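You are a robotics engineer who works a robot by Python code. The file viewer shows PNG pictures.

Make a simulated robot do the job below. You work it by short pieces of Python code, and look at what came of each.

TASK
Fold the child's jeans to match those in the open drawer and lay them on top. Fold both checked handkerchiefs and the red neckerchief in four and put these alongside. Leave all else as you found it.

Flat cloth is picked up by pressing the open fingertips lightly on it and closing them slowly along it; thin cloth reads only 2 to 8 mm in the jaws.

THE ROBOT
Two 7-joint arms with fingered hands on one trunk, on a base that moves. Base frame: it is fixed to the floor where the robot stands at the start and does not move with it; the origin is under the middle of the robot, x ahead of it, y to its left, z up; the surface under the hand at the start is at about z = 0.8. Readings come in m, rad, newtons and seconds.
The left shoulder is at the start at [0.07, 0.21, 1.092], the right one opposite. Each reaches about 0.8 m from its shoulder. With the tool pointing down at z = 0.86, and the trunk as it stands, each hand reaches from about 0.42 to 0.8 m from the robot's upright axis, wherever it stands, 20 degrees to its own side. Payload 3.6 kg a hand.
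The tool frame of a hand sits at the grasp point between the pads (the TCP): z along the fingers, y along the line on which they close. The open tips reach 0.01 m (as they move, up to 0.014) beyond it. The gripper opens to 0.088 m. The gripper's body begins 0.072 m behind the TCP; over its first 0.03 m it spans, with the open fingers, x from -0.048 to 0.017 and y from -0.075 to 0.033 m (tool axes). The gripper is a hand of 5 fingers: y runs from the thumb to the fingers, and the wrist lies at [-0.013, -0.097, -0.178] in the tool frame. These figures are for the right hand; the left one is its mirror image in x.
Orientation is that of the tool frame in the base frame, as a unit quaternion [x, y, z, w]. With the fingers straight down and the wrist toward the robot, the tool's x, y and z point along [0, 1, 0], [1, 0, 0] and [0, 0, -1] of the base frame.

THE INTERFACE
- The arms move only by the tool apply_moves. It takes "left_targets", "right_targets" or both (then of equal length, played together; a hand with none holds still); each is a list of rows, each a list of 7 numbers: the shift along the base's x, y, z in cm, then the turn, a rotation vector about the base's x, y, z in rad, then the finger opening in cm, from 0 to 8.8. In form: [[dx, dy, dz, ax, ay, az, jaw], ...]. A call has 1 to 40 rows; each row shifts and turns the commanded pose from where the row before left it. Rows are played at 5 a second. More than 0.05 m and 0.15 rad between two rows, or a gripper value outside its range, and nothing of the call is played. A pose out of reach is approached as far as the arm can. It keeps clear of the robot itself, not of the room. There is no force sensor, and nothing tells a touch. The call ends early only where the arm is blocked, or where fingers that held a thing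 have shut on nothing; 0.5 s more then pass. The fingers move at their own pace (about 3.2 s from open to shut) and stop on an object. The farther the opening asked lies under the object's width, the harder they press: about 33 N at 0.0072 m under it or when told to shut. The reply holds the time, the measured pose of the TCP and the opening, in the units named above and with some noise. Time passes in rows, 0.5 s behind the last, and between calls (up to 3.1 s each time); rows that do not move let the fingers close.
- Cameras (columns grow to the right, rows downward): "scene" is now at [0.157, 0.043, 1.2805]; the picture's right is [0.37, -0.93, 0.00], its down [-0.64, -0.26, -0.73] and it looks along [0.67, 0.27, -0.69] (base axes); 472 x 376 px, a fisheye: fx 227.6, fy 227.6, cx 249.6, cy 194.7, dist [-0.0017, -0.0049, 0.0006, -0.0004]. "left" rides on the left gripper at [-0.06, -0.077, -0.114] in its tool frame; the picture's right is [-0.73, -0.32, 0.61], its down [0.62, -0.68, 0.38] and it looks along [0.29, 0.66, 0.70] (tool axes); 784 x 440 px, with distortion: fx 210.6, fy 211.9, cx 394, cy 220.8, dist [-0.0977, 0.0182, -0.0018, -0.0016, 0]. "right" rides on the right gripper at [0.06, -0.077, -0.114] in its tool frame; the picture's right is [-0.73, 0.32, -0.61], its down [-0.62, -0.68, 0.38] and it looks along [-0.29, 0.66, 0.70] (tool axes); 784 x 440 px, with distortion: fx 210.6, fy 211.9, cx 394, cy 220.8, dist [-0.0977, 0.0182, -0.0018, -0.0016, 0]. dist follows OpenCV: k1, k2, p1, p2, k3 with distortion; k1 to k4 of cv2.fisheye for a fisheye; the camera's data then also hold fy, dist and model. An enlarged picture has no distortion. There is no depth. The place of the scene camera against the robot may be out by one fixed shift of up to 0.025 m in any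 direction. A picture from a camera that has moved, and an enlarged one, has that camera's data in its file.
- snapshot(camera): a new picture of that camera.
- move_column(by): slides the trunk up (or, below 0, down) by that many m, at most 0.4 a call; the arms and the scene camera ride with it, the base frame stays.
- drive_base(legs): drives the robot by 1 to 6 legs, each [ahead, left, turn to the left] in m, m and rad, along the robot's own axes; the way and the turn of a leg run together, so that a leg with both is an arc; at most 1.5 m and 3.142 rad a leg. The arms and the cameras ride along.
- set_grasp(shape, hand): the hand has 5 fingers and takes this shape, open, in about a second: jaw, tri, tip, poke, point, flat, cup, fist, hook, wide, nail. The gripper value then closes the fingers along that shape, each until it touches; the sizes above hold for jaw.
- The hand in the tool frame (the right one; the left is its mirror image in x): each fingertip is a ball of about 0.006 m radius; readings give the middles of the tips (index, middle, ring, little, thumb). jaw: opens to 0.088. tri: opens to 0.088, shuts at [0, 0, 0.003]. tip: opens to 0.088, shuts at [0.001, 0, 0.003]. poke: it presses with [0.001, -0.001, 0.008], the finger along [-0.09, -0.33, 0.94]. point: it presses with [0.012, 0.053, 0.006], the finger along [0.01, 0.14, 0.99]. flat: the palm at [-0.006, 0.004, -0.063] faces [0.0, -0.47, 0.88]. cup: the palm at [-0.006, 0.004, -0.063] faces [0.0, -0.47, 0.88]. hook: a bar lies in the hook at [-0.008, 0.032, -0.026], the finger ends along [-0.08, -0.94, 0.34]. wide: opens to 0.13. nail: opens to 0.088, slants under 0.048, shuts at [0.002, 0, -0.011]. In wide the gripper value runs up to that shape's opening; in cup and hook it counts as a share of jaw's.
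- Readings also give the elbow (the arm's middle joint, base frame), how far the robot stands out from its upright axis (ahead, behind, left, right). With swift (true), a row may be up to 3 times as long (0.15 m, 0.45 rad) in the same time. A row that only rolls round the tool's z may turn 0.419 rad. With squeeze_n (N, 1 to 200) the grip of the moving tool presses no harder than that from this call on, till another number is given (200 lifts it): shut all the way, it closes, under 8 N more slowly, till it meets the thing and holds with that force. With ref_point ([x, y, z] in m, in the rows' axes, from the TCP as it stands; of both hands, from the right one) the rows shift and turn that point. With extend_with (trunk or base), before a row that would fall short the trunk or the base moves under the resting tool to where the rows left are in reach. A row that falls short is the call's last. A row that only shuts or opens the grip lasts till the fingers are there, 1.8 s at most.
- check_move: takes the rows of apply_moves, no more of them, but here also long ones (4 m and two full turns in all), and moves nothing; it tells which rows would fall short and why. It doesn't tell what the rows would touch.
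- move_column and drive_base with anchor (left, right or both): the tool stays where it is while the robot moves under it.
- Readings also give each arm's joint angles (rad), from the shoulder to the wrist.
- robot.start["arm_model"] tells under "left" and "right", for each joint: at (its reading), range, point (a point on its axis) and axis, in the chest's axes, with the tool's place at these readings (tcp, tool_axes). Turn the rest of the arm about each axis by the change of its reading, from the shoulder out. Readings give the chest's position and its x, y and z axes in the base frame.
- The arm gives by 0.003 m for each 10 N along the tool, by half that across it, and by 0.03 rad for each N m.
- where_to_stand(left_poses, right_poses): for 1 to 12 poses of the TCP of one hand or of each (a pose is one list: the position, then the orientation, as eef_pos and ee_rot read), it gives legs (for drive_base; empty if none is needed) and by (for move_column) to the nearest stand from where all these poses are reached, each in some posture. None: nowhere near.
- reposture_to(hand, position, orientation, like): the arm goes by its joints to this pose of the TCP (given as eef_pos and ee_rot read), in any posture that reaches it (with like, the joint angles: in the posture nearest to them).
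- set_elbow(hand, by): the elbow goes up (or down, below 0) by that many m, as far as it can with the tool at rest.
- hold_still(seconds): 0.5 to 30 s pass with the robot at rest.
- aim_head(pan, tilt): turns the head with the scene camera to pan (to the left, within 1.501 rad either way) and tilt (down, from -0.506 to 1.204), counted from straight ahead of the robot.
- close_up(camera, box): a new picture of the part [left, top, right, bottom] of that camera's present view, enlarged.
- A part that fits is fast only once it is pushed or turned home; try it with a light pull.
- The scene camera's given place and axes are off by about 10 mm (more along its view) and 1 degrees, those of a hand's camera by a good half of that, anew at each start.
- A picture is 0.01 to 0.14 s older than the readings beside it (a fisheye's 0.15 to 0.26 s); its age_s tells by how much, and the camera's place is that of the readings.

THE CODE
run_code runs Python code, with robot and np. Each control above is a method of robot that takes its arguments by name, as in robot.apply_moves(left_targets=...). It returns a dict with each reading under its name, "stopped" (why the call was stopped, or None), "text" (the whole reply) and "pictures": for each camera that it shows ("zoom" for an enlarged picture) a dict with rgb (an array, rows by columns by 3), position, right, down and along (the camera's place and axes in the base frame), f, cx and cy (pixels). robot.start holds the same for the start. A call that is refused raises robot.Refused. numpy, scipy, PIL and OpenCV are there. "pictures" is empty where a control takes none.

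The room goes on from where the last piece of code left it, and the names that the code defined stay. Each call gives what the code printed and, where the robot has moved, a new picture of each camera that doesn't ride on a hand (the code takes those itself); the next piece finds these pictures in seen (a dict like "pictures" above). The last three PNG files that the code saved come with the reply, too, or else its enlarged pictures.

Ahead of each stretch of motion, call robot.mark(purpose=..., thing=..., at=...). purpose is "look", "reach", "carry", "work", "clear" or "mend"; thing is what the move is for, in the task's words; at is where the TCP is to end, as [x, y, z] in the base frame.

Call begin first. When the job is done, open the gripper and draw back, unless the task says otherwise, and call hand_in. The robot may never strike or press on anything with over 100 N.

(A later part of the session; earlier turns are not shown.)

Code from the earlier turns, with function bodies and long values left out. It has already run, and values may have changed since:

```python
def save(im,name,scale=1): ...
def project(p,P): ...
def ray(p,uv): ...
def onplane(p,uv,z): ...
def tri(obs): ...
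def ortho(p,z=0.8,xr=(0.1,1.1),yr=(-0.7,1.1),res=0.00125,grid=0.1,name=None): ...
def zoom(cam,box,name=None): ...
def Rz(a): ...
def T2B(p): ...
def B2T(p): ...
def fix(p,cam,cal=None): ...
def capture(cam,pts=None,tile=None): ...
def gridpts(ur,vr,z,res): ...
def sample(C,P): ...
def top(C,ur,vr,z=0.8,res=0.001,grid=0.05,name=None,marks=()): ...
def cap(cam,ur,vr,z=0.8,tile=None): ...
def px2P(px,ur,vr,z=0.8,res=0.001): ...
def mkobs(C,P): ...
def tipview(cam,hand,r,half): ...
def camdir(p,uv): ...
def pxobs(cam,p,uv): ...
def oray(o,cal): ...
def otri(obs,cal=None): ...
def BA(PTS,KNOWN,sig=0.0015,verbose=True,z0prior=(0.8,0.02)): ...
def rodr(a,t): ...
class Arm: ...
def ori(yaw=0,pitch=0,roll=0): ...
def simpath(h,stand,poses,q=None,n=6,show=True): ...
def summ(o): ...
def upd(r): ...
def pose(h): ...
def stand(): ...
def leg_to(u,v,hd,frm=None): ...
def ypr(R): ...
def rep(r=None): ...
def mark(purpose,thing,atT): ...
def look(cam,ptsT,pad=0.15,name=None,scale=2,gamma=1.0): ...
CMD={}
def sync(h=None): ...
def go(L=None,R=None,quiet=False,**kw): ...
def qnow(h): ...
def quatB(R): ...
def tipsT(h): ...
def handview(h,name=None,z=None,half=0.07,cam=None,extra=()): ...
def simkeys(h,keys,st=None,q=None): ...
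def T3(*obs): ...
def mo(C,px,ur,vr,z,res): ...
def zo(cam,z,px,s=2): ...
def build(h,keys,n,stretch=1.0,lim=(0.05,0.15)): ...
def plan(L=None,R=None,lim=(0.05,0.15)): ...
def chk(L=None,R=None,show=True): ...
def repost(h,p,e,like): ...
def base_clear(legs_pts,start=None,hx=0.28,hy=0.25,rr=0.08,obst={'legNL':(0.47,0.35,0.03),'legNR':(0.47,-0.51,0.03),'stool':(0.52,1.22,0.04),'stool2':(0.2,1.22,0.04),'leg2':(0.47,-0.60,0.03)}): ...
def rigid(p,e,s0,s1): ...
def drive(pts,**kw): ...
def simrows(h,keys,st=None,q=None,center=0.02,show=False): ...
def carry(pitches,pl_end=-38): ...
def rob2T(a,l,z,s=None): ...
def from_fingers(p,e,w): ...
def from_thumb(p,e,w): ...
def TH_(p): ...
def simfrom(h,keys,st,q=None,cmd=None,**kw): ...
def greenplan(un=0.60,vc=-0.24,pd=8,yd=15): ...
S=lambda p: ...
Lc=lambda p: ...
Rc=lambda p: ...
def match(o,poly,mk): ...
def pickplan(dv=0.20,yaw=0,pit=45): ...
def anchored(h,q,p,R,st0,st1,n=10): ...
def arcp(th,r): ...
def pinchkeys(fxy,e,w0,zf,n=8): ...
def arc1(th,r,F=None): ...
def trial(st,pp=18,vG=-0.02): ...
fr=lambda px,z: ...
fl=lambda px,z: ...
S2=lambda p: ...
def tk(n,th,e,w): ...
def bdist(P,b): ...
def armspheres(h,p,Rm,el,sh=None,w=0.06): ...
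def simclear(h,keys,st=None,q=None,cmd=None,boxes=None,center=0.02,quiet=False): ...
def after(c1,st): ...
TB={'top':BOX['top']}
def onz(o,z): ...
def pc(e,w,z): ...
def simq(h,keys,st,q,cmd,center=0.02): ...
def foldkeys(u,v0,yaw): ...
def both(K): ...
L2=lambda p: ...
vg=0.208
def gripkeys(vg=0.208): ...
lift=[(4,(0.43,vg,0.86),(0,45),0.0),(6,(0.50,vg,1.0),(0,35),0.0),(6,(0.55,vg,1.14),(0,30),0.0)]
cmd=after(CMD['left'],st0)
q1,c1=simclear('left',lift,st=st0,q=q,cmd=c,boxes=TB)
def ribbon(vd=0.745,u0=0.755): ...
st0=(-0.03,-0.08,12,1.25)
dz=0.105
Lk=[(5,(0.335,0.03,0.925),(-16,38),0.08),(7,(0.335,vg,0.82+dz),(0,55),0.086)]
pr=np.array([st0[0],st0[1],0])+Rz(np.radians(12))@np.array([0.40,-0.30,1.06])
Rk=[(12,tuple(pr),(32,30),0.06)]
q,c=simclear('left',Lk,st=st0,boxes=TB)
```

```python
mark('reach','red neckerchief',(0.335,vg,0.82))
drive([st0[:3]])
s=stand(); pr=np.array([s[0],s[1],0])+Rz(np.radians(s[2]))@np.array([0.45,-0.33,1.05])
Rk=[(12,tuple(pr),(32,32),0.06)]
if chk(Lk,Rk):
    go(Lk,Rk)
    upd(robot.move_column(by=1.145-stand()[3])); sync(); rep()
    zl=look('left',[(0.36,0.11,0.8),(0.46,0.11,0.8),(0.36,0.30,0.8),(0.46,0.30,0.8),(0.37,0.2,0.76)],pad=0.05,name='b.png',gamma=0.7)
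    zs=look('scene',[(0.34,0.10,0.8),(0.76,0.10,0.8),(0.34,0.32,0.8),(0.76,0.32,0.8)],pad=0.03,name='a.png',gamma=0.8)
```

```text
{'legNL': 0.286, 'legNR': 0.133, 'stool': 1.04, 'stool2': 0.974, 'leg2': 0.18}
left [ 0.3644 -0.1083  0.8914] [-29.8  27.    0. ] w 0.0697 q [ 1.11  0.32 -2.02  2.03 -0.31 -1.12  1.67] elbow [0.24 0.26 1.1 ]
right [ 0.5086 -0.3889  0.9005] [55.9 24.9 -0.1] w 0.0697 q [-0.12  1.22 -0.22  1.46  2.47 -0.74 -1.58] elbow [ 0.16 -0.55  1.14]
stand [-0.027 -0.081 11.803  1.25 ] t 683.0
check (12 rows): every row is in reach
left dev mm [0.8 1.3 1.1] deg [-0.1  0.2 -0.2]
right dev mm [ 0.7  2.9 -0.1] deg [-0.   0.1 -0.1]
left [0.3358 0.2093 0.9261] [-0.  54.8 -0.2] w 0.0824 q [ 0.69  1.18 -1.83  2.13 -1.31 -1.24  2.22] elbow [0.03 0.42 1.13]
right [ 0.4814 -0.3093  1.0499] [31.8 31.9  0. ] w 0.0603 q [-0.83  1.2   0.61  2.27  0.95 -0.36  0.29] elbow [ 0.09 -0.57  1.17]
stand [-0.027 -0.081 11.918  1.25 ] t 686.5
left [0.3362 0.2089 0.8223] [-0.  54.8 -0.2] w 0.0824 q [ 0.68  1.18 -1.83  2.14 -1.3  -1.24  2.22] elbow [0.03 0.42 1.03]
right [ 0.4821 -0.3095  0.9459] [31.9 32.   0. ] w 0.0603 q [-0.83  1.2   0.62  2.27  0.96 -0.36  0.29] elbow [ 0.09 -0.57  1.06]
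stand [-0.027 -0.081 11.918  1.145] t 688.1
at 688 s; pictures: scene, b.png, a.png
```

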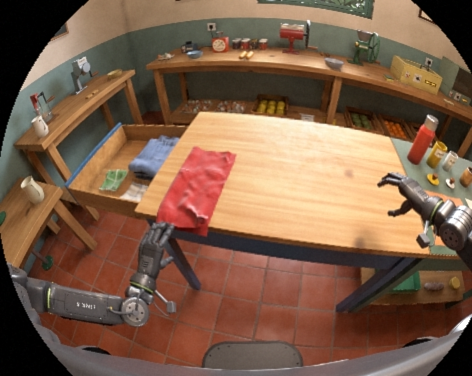

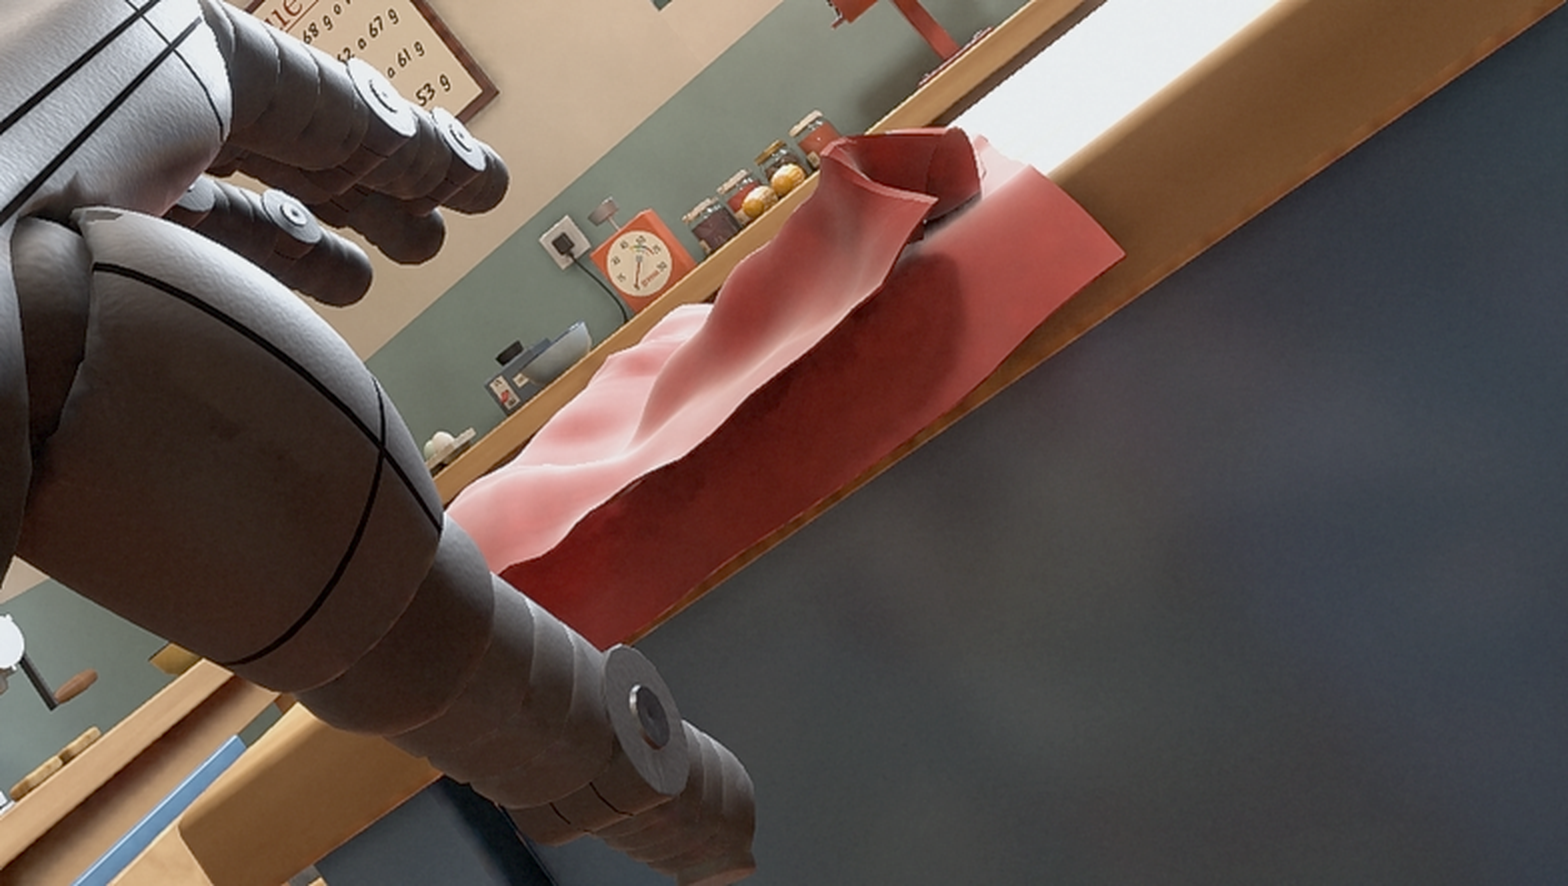

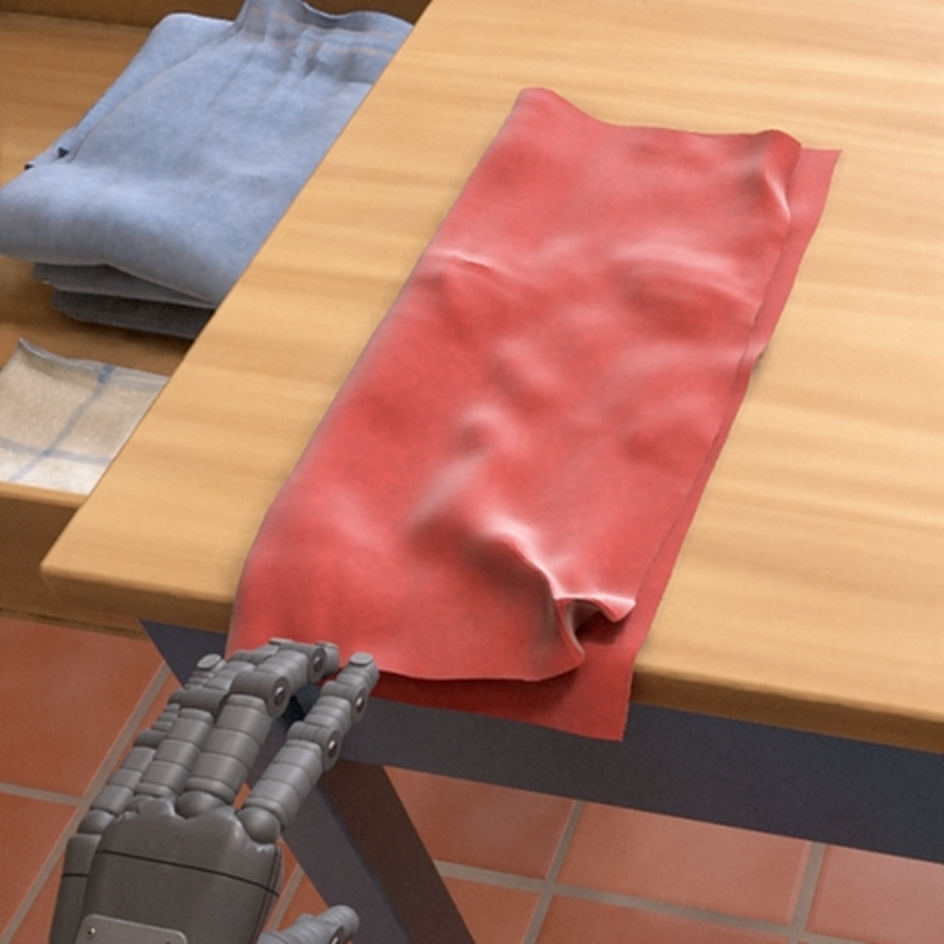

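```python
toph=[(500,572),(548,552),(580,518),(640,478),(680,458),(760,388),(830,335),(880,285),(905,245),(937,198)]
both_=[(630,643),(720,568),(850,480),(950,410),(1020,345),(1125,258)]
for p in [(385,671),(450,680),(520,681),(560,676),(584,658)]: print('top',p,match(S(p),toph,Lc))
for p in [(385,698),(470,712),(550,728),(622,740)]: print('bot',p,match(S(p),both_,Lc))
print('apex',T3(S((558,600)),Lc((825,152))),'ridge r',T3(S((633,604)),Lc((958,128))))
print('table corner',T3(S((42,568)),Lc((180,825))))
for n,p in dict(spf=(522,90),A=(800,146),D=(840,150),spm=(425,255),hm=(760,352)).items(): print(n,onz(S(p),0.805))
zl=look('left',[(0.39,0.11,0.8),(0.46,0.11,0.8),(0.39,0.19,0.8),(0.44,0.19,0.83)],pad=0.05,name='b.png',gamma=0.55)
zs=look('scene',[(0.39,0.11,0.8),(0.47,0.11,0.8),(0.39,0.20,0.8),(0.47,0.20,0.82)],pad=0.03,name='a.png',gamma=0.6)
```

```text
top (385, 671) (array([0.397, 0.225, 0.802]), array([0., 0.]))
top (450, 680) (array([0.398, 0.198, 0.802]), array([0.3, 0.3]))
top (520, 681) (array([0.402, 0.172, 0.803]), array([0., 0.]))
top (560, 676) (array([0.405, 0.156, 0.808]), array([0., 0.]))
top (584, 658) (array([0.414, 0.151, 0.808]), array([1.1, 1.1]))
bot (385, 698) (array([0.398, 0.231, 0.779]), array([0.3, 0.3]))
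bot (470, 712) (array([0.398, 0.196, 0.78 ]), array([0.4, 0.4]))
bot (550, 728) (array([0.397, 0.162, 0.782]), array([0.2, 0.2]))
bot (622, 740) (array([0.396, 0.134, 0.784]), array([1.6, 1.6]))
apex (array([0.425, 0.161, 0.828]), array([1., 1.])) ridge r (array([0.437, 0.139, 0.815]), array([1.7, 1.7]))
table corner (array([0.419, 0.383, 0.798]), array([0.1, 0.1]))
spf [0.746 0.301 0.805]
A [0.729 0.146 0.805]
D [0.729 0.125 0.805]
spm [0.617 0.3   0.805]
hm [0.585 0.128 0.805]
at 688 s; pictures: b.png, a.png
```

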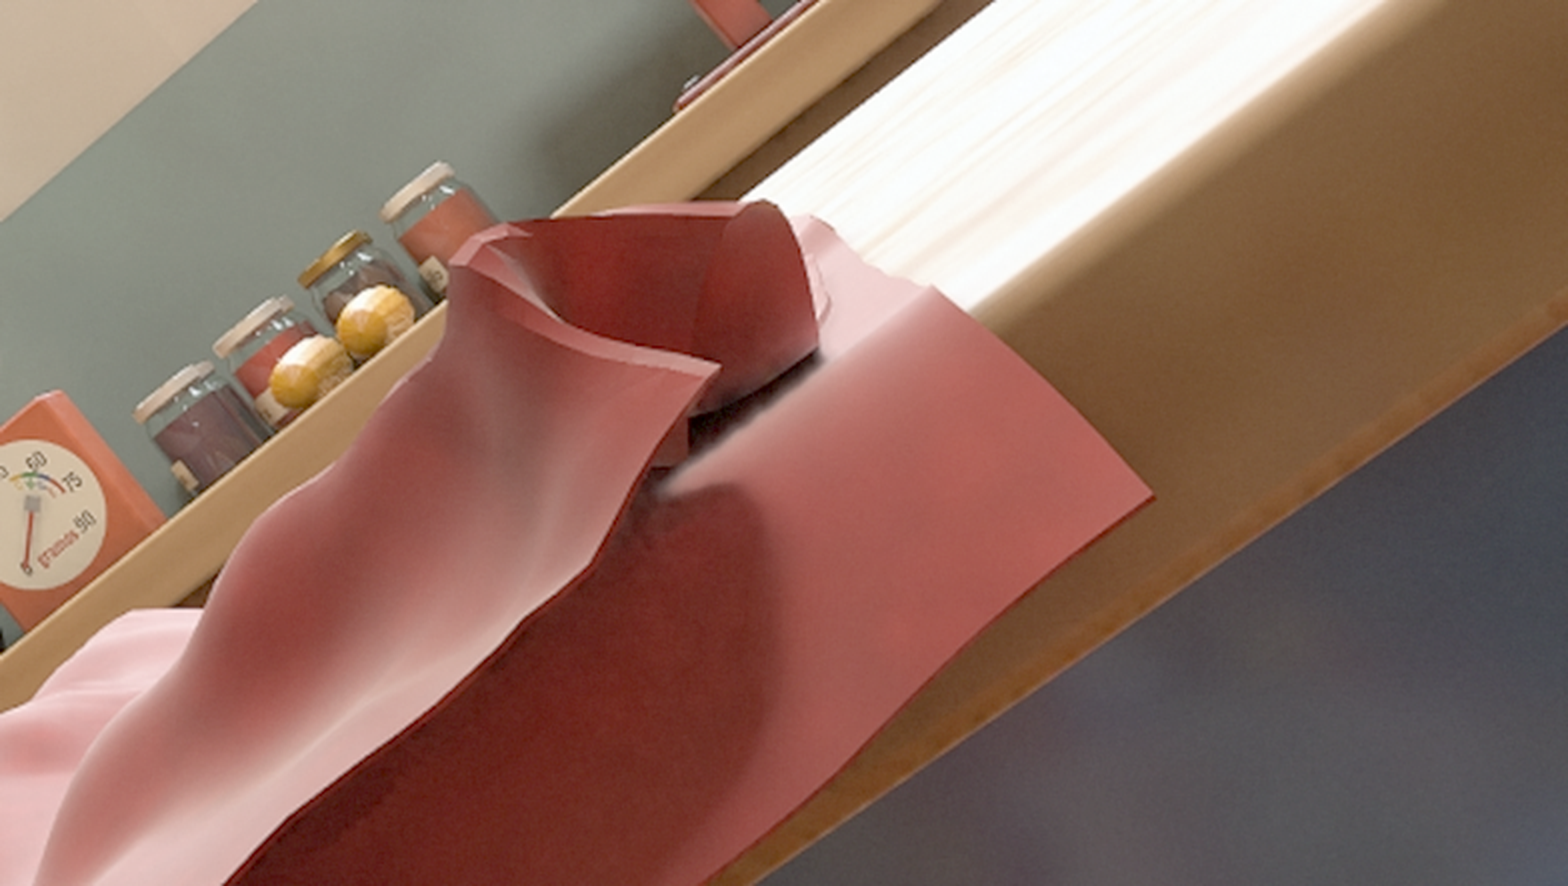

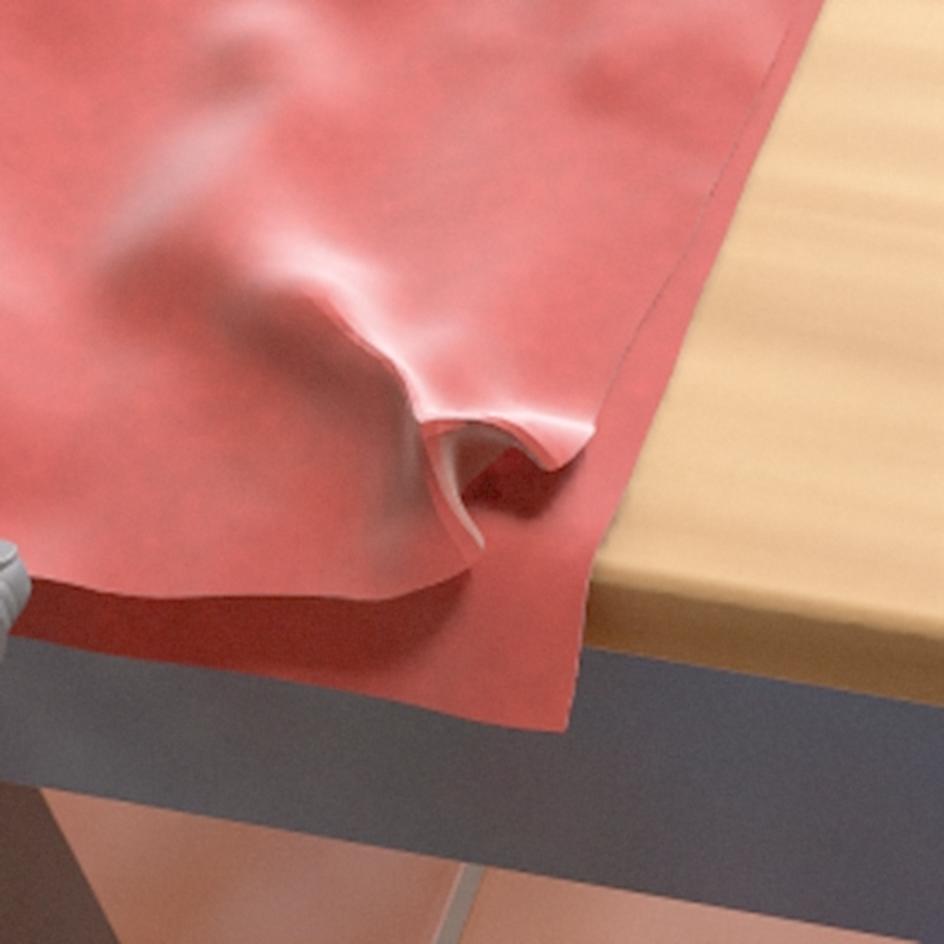

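```python
e=(0,66)
K=[tk(4,(0.383,0.184,0.790),e,0.086),tk(2,(0.406,0.183,0.792),e,0.086),tk(2,(0.415,0.181,0.808),e,0.086),tk(2,(0.426,0.177,0.826),e,0.086),tk(2,(0.433,0.168,0.848),e,0.086)]
simclear('left',K,boxes=TB)
if chk(K):
    mark('mend','red neckerchief (tucked corner)',K[-1][1])
    go(K)
    print(tipsT('left').round(3))
    zl=look('left',[(0.38,0.10,0.8),(0.47,0.10,0.8),(0.38,0.24,0.8),(0.45,0.2,0.87)],pad=0.05,name='b.png',gamma=0.65)
    zs=look('scene',[(0.36,0.09,0.8),(0.55,0.09,0.8),(0.36,0.31,0.8),(0.55,0.31,0.84)],pad=0.03,name='a.png',gamma=0.7)
```

```text
left [-0.03 -0.08 11.92  1.14] err 0.000 margin 0.15 j6 q6 -1.27..-1.09 q [ 0.67  0.94 -1.46  2.   -1.21 -1.09  2.07] el [0.08 0.39 0.99] {'top': (0.033, 'thumb', 8)}
check (12 rows): every row is in reach
left dev mm [ 0.1 -0.4 -0.5] deg [ 0.3  0.1 -0. ]
left [0.4512 0.1676 0.8931] [-0.6 65.9  0.6] w 0.0824 q [ 0.66  0.94 -1.45  2.02 -1.22 -1.09  2.06] elbow [0.08 0.39 0.99]
right [ 0.4821 -0.3099  0.945 ] [31.9 32.   0. ] w 0.0603 q [-0.82  1.2   0.61  2.27  0.95 -0.36  0.29] elbow [ 0.09 -0.57  1.06]
stand [-0.027 -0.081 11.918  1.145] t 691.0
[[0.473 0.162 0.934]
 [0.475 0.176 0.936]
 [0.472 0.191 0.938]
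 [0.456 0.204 0.943]
 [0.433 0.168 0.848]]
at 691 s; pictures: scene, b.png, a.png
```

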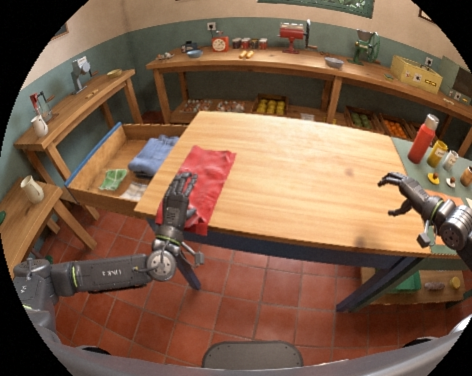

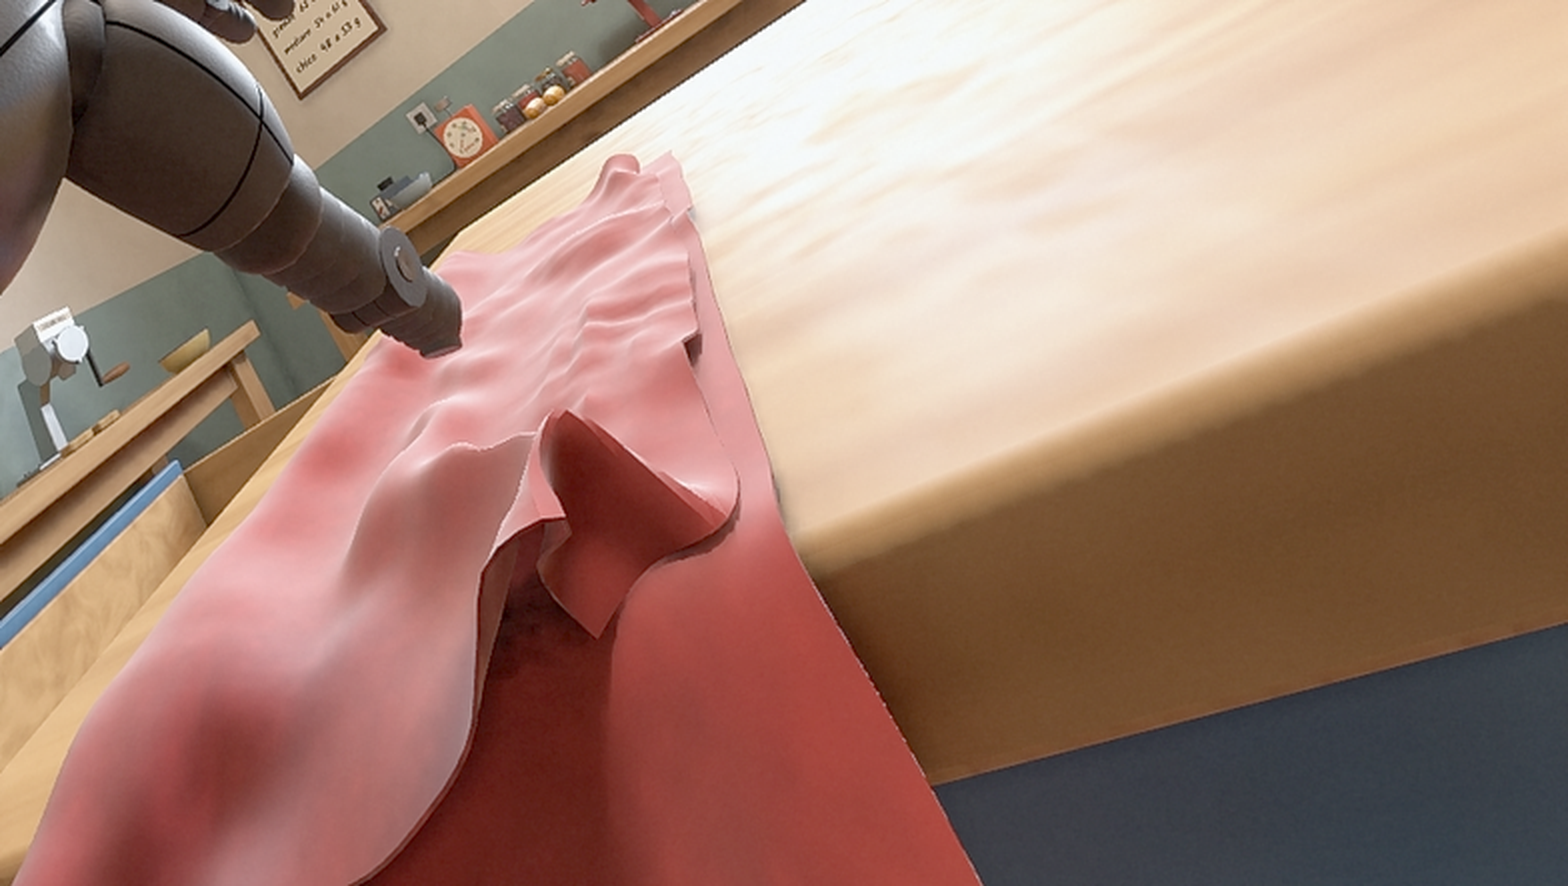

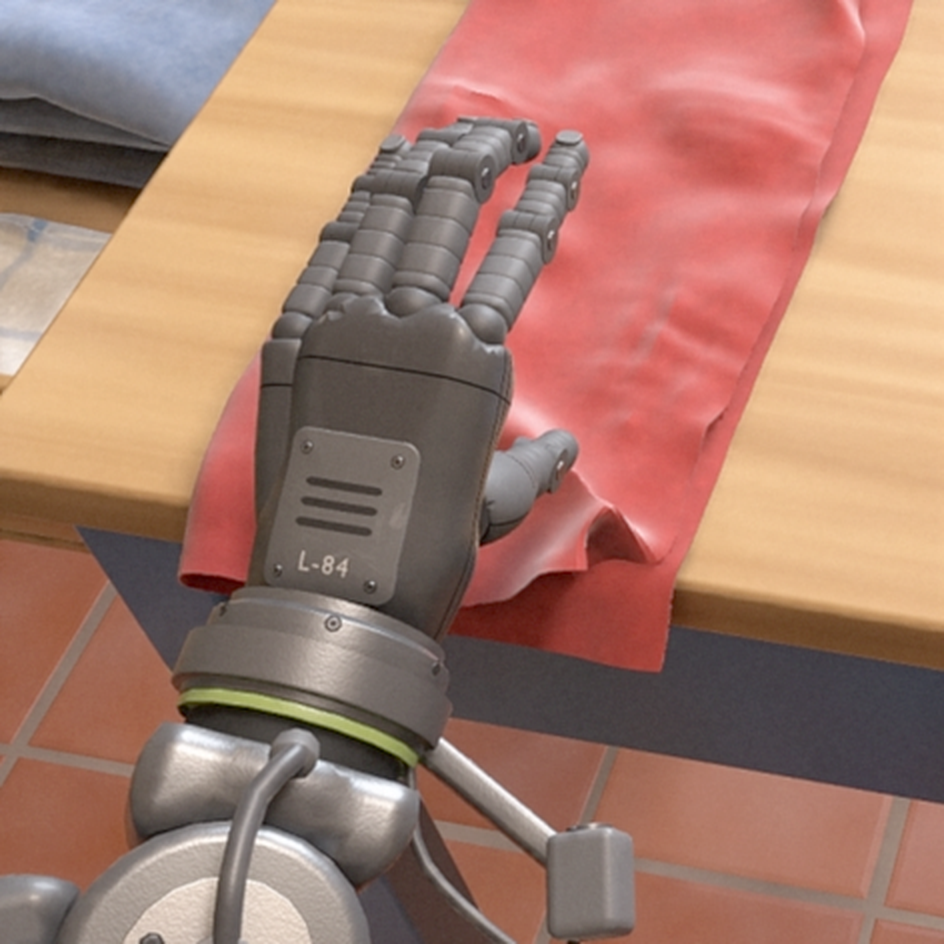

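```python
zl=look('left',[(0.40,0.12,0.8),(0.46,0.12,0.8),(0.40,0.20,0.8),(0.44,0.19,0.835)],pad=0.05,name='b.png',gamma=0.55)
zs=look('scene',[(0.39,0.11,0.8),(0.48,0.11,0.8),(0.39,0.21,0.8),(0.48,0.21,0.82)],pad=0.03,name='a.png',gamma=0.6)
zr=look('right',[(0.39,0.11,0.78),(0.48,0.11,0.8),(0.39,0.21,0.8),(0.48,0.21,0.84)],pad=0.03,name='c.png',gamma=0.7)
```

```text
at 691 s; pictures: b.png, a.png, c.png
```

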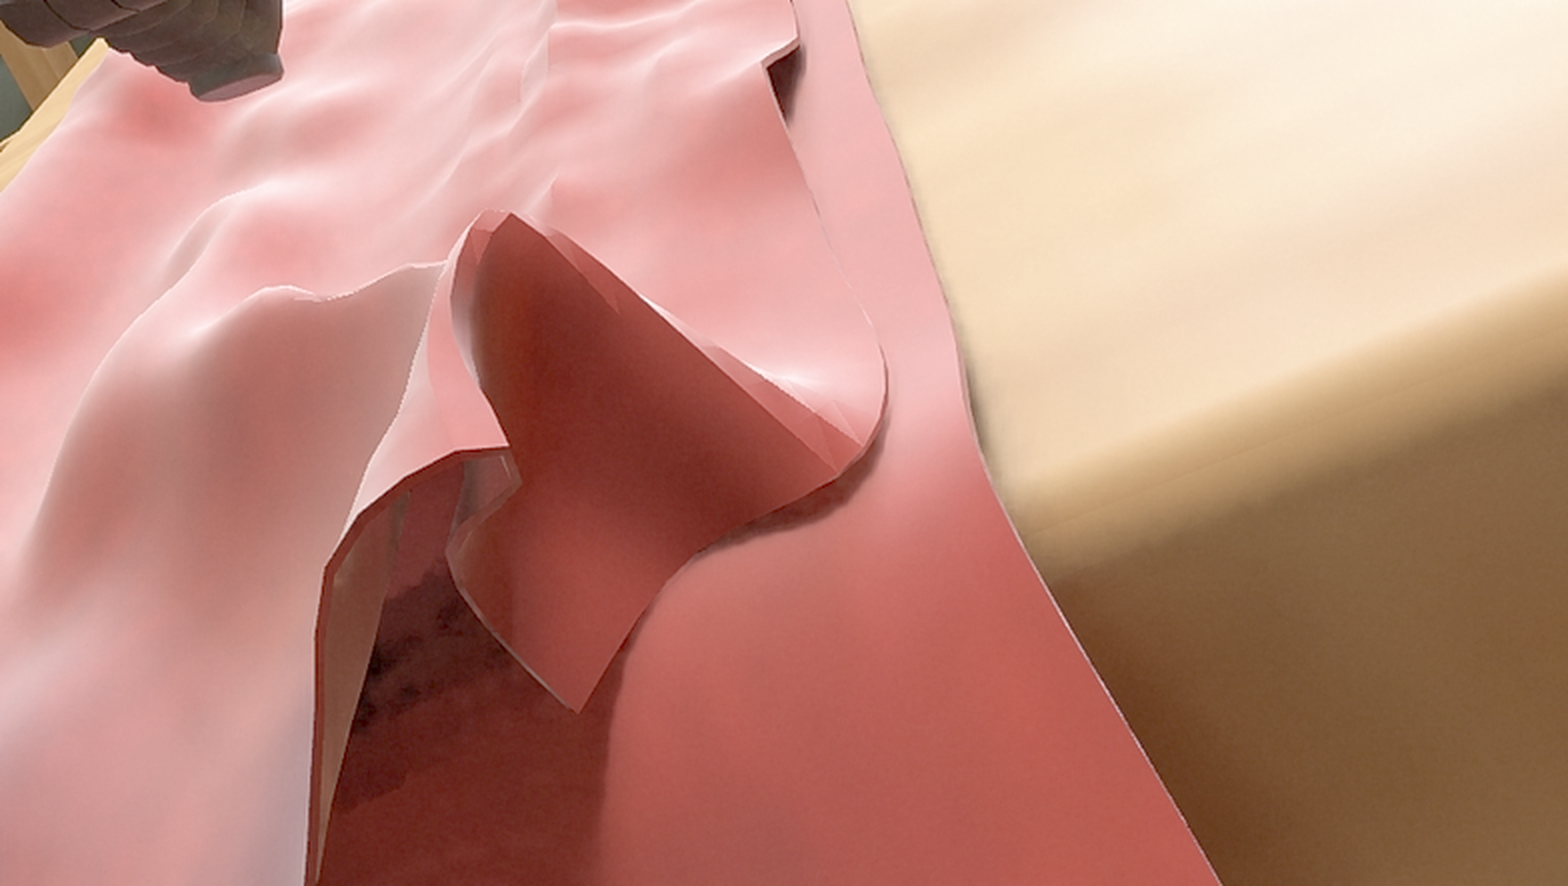

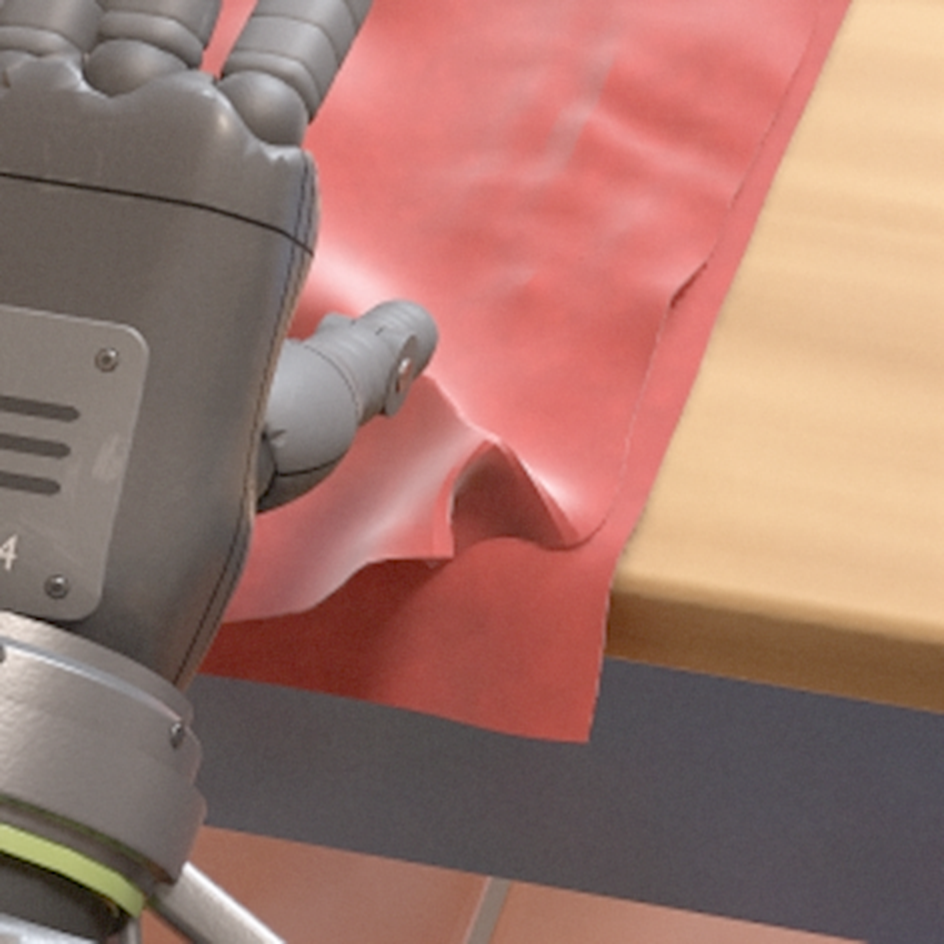

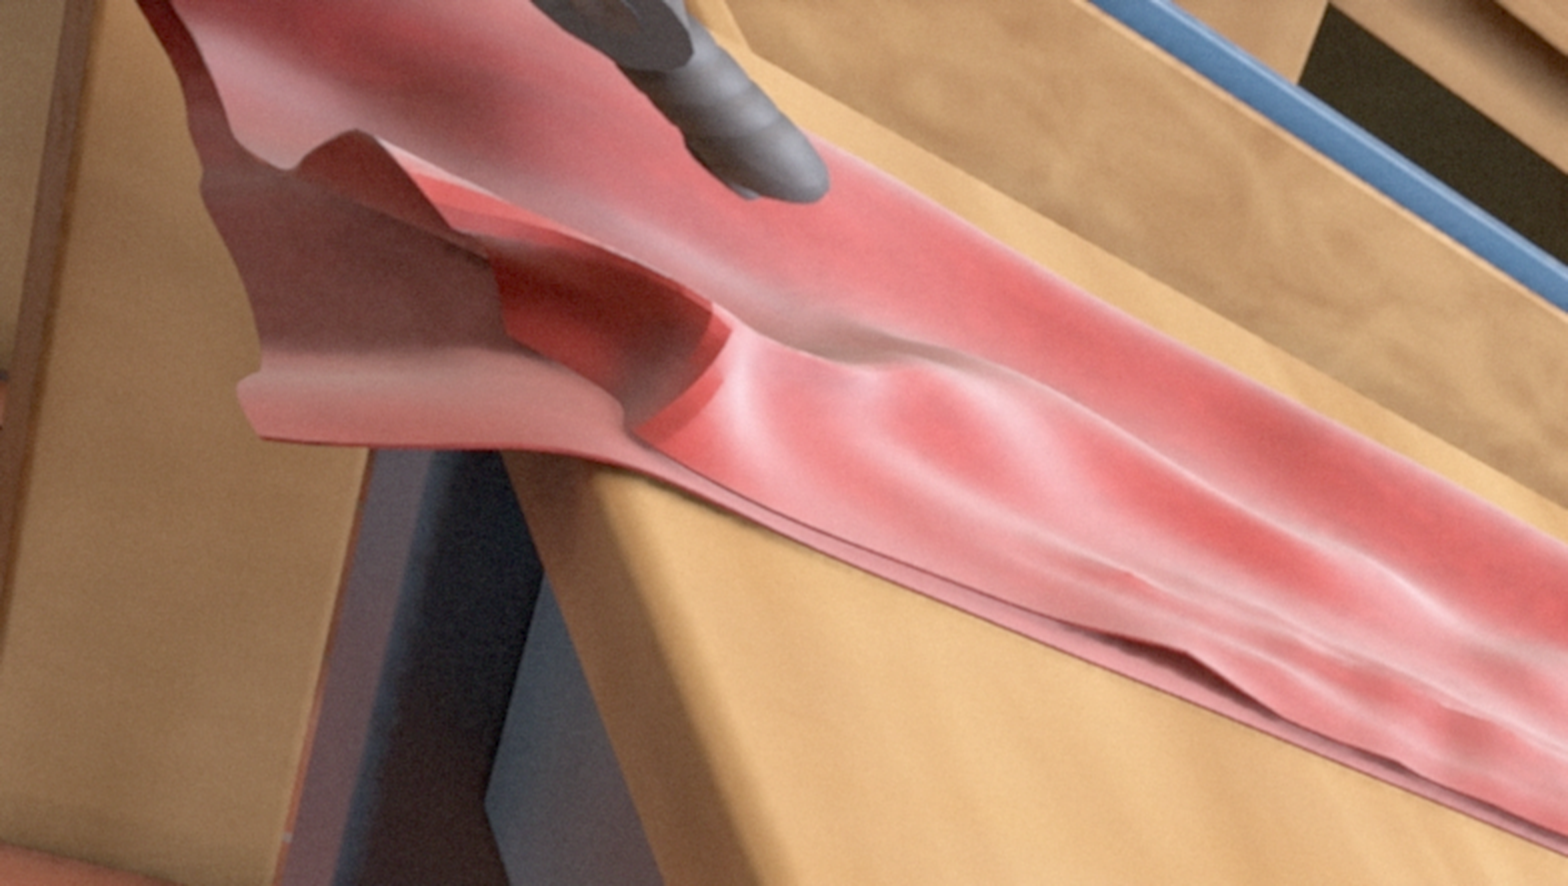

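```python
print('hem corner',T3(S((450,555)),Lc((510,448)),Rc((452,232))))
print('arch top',T3(S((370,562)),Lc((350,535)),Rc((358,130))))
print('hem low',T3(S((310,610)),Rc((290,168))))
print('apex',T3(S((497,440)),Lc((500,210)),Rc((722,318))))
print('right foot',T3(S((578,542)),Lc((850,465)),Rc((628,428))))
print('tip',T3(Lc((577,712)),Rc((492,258))),T3(Lc((577,712)),S((437,567))))
print('B',T3(S((587,741)),Rc((260,436))))
print('thumb',T3(S((410,325)),Lc((240,70)),Rc((795,172))),tipsT('left')[4])
for p in [(447,555),(455,525)]: print(p,[onz(Lc(p),z) for z in (0.803,0.81)])
```

```text
hem corner (array([0.411, 0.156, 0.818]), array([1. , 1.8, 1.4]))
arch top (array([0.405, 0.167, 0.821]), array([1.2, 1.2, 0.5]))
hem low (array([0.402, 0.182, 0.805]), array([0.2, 0.2]))
apex (array([0.431, 0.155, 0.823]), array([0.7, 1. , 0.5]))
right foot (array([0.425, 0.142, 0.804]), array([0.5, 0.6, 0.2]))
tip (array([0.414, 0.164, 0.809]), array([3.8, 3.8])) (array([0.416, 0.164, 0.803]), array([0.4, 0.4]))
B (array([0.399, 0.134, 0.783]), array([0.4, 0.4]))
thumb (array([0.437, 0.17 , 0.843]), array([1.7, 2.6, 2.5])) [0.43323473 0.16816088 0.84777577]
(447, 555) [array([0.435, 0.178, 0.803]), array([0.422, 0.171, 0.81 ])]
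(455, 525) [array([0.438, 0.178, 0.803]), array([0.425, 0.171, 0.81 ])]
at 691 s; pictures: none, as the robot has not moved
```

```python
e=(0,68)
K=[tk(2,(0.392,0.176,0.835),e,0.086),tk(2,(0.386,0.179,0.797),e,0.086),tk(2,(0.408,0.179,0.801),e,0.086),tk(1,(0.419,0.180,0.811),e,0.086),tk(2,(0.438,0.180,0.813),e,0.086),tk(1,(0.438,0.180,0.813),e,0.086)]
simclear('left',K,boxes=TB)
if chk(K):
    mark('mend','red neckerchief (tucked corner)',K[-1][1])
    go(K)
    print(tipsT('left').round(3))
    zl=look('left',[(0.39,0.11,0.8),(0.47,0.11,0.8),(0.39,0.22,0.8),(0.44,0.19,0.85)],pad=0.05,name='b.png',gamma=0.6)
    zs=look('scene',[(0.37,0.10,0.8),(0.52,0.10,0.8),(0.37,0.25,0.8),(0.52,0.25,0.83)],pad=0.03,name='a.png',gamma=0.65)
    zr=look('right',[(0.39,0.11,0.78),(0.48,0.11,0.8),(0.39,0.21,0.8),(0.48,0.21,0.84)],pad=0.03,name='c.png',gamma=0.7)
```

```text
left [-0.03 -0.08 11.92  1.15] err 0.000 margin 0.24 j6 q6 -1.18..-1.05 q [ 0.53  0.88 -1.35  1.85 -1.39 -1.05  2.21] el [0.06 0.38 0.96] {'top': (0.017, 'thumb', 8)}
check (10 rows): every row is in reach
left dev mm [-0.6  0.  -0.8] deg [ 0.2 -0.   0.1]
left [0.4539 0.18   0.8584] [-0.3 68.   0.4] w 0.0824 q [ 0.57  0.9  -1.41  1.87 -1.38 -1.09  2.2 ] elbow [0.07 0.38 0.97]
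right [ 0.4813 -0.3097  0.945 ] [31.9 32.   0. ] w 0.0603 q [-0.83  1.19  0.61  2.27  0.95 -0.36  0.29] elbow [ 0.09 -0.57  1.06]
stand [-0.027 -0.081 11.918  1.145] t 693.4
[[0.474 0.174 0.9  ]
 [0.477 0.188 0.902]
 [0.473 0.204 0.904]
 [0.456 0.216 0.908]
 [0.438 0.18  0.812]]
at 694 s; pictures: scene, b.png, a.png, c.png
```

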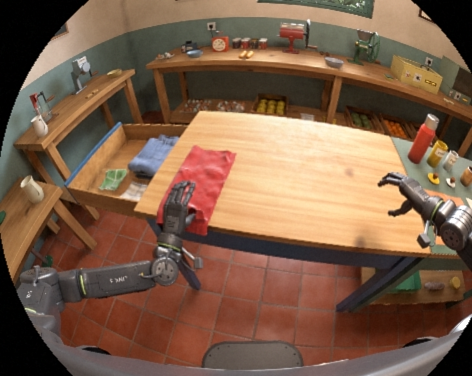

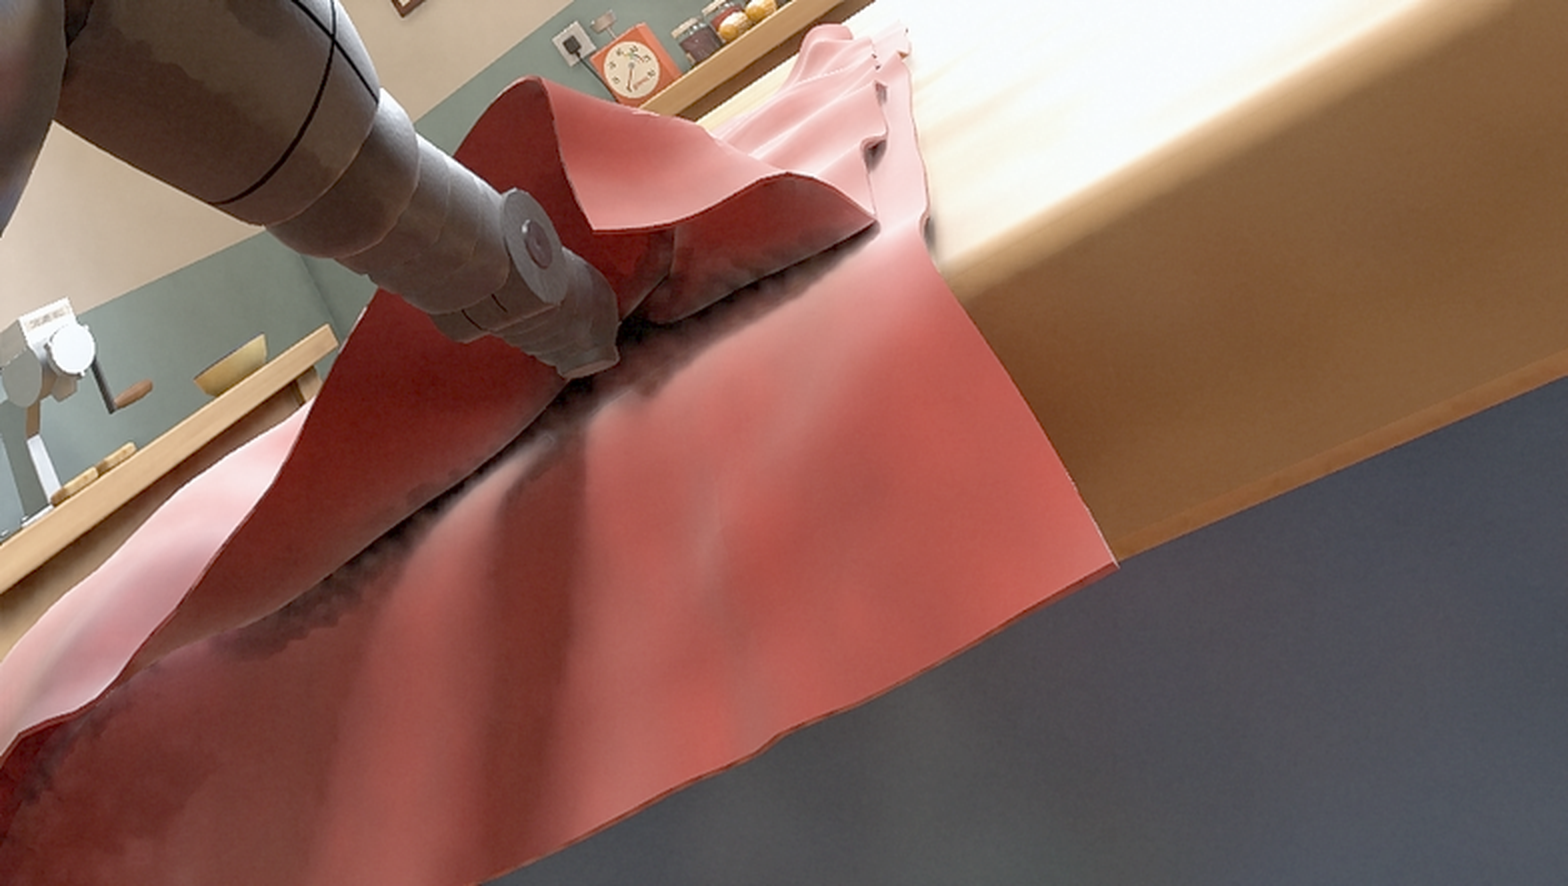

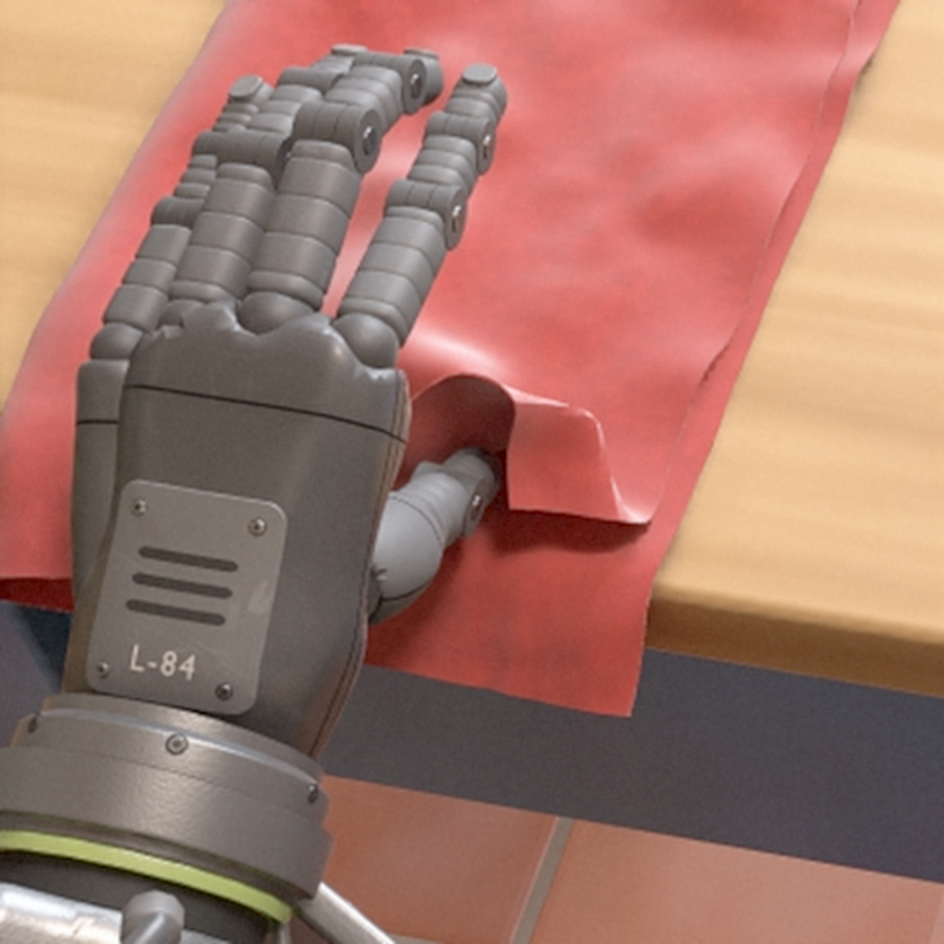

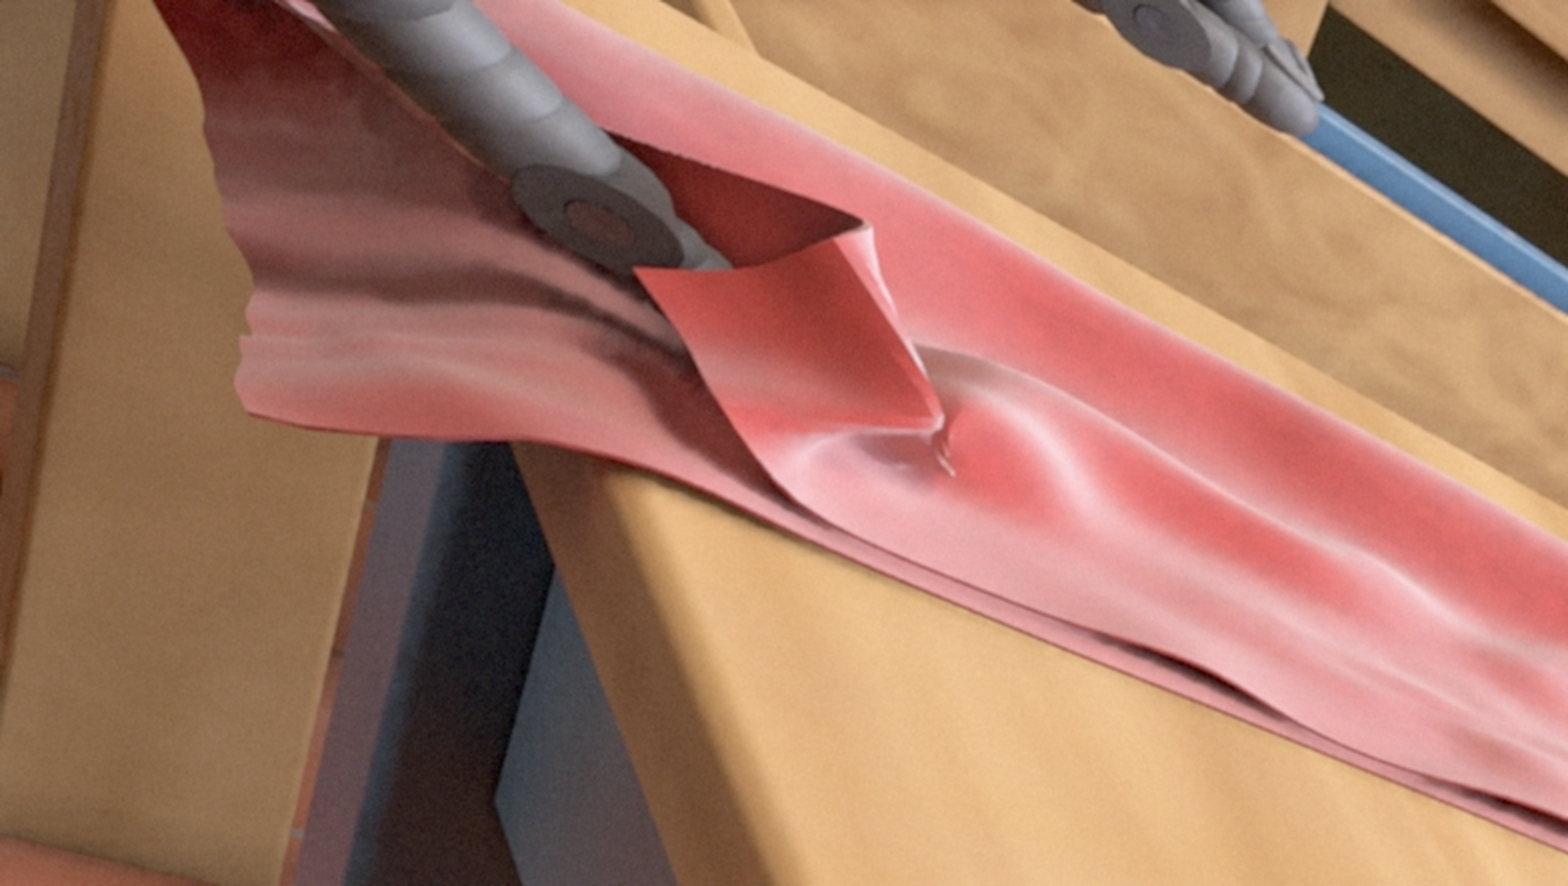

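```python
print('tip',T3(S((508,510)),Lc((594,230)),Rc((635,268))))
print('ridge',T3(S((505,385)),Lc((540,78)),Rc((865,222))))
print('ridge2',T3(S((597,415)),Rc((940,420))))
print('hem kink',T3(S((618,518)),Lc((790,174)),Rc((755,450))))
print('foot',T3(S((648,521)),Lc((878,222)),Rc((795,500))))
print('B',T3(S((631,716)),Lc((1118,566)),Rc((246,412))))
print('thumb',T3(S((480,470)),Lc((585,340))))
```

```text
tip (array([0.424, 0.165, 0.82 ]), array([1. , 0.3, 0.8]))
ridge (array([0.442, 0.168, 0.842]), array([0.9, 2.1, 2.3]))
ridge2 (array([0.45 , 0.153, 0.823]), array([0.3, 0.3]))
hem kink (array([0.433, 0.143, 0.811]), array([1.6, 2.5, 2.4]))
foot (array([0.437, 0.14 , 0.804]), array([0.7, 0.5, 1. ]))
B (array([0.396, 0.134, 0.786]), array([0.9, 0.8, 0.4]))
thumb (array([0.439, 0.181, 0.808]), array([0.6, 0.6]))
at 694 s; pictures: none, as the robot has not moved
```

```python
e=(0,68)
K=[tk(2,(0.437,0.160,0.813),e,0.086),tk(2,(0.420,0.143,0.813),e,0.086),tk(2,(0.392,0.130,0.808),e,0.086),tk(3,(0.355,0.145,0.790),(0,64),0.086)]
if chk(K):
    mark('mend','red neckerchief (tucked corner)',K[-1][1])
    go(K)
    zl=look('left',[(0.38,0.11,0.78),(0.47,0.11,0.8),(0.38,0.28,0.78),(0.44,0.19,0.85)],pad=0.05,name='b.png',gamma=0.6)
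    zs=look('scene',[(0.37,0.10,0.8),(0.55,0.10,0.8),(0.37,0.31,0.8),(0.55,0.31,0.83)],pad=0.03,name='a.png',gamma=0.65)
    zr=look('right',[(0.39,0.11,0.78),(0.48,0.11,0.8),(0.39,0.21,0.8),(0.48,0.21,0.84)],pad=0.03,name='c.png',gamma=0.7)
```

```text
check (9 rows): every row is in reach
left dev mm [ 0.1 -0.3 -0.8] deg [ 0.1 -0.2  0.1]
left [0.3748 0.1447 0.8341] [ 0.  64.2  0.1] w 0.0824 q [ 0.38  0.92 -1.43  2.03 -1.44 -1.18  2.07] elbow [0.03 0.38 0.95]
right [ 0.4813 -0.3097  0.945 ] [31.9 32.   0. ] w 0.0603 q [-0.82  1.19  0.61  2.27  0.95 -0.36  0.29] elbow [ 0.09 -0.57  1.06]
stand [-0.027 -0.081 11.918  1.145] t 695.8
at 696 s; pictures: scene, b.png, a.png, c.png
```

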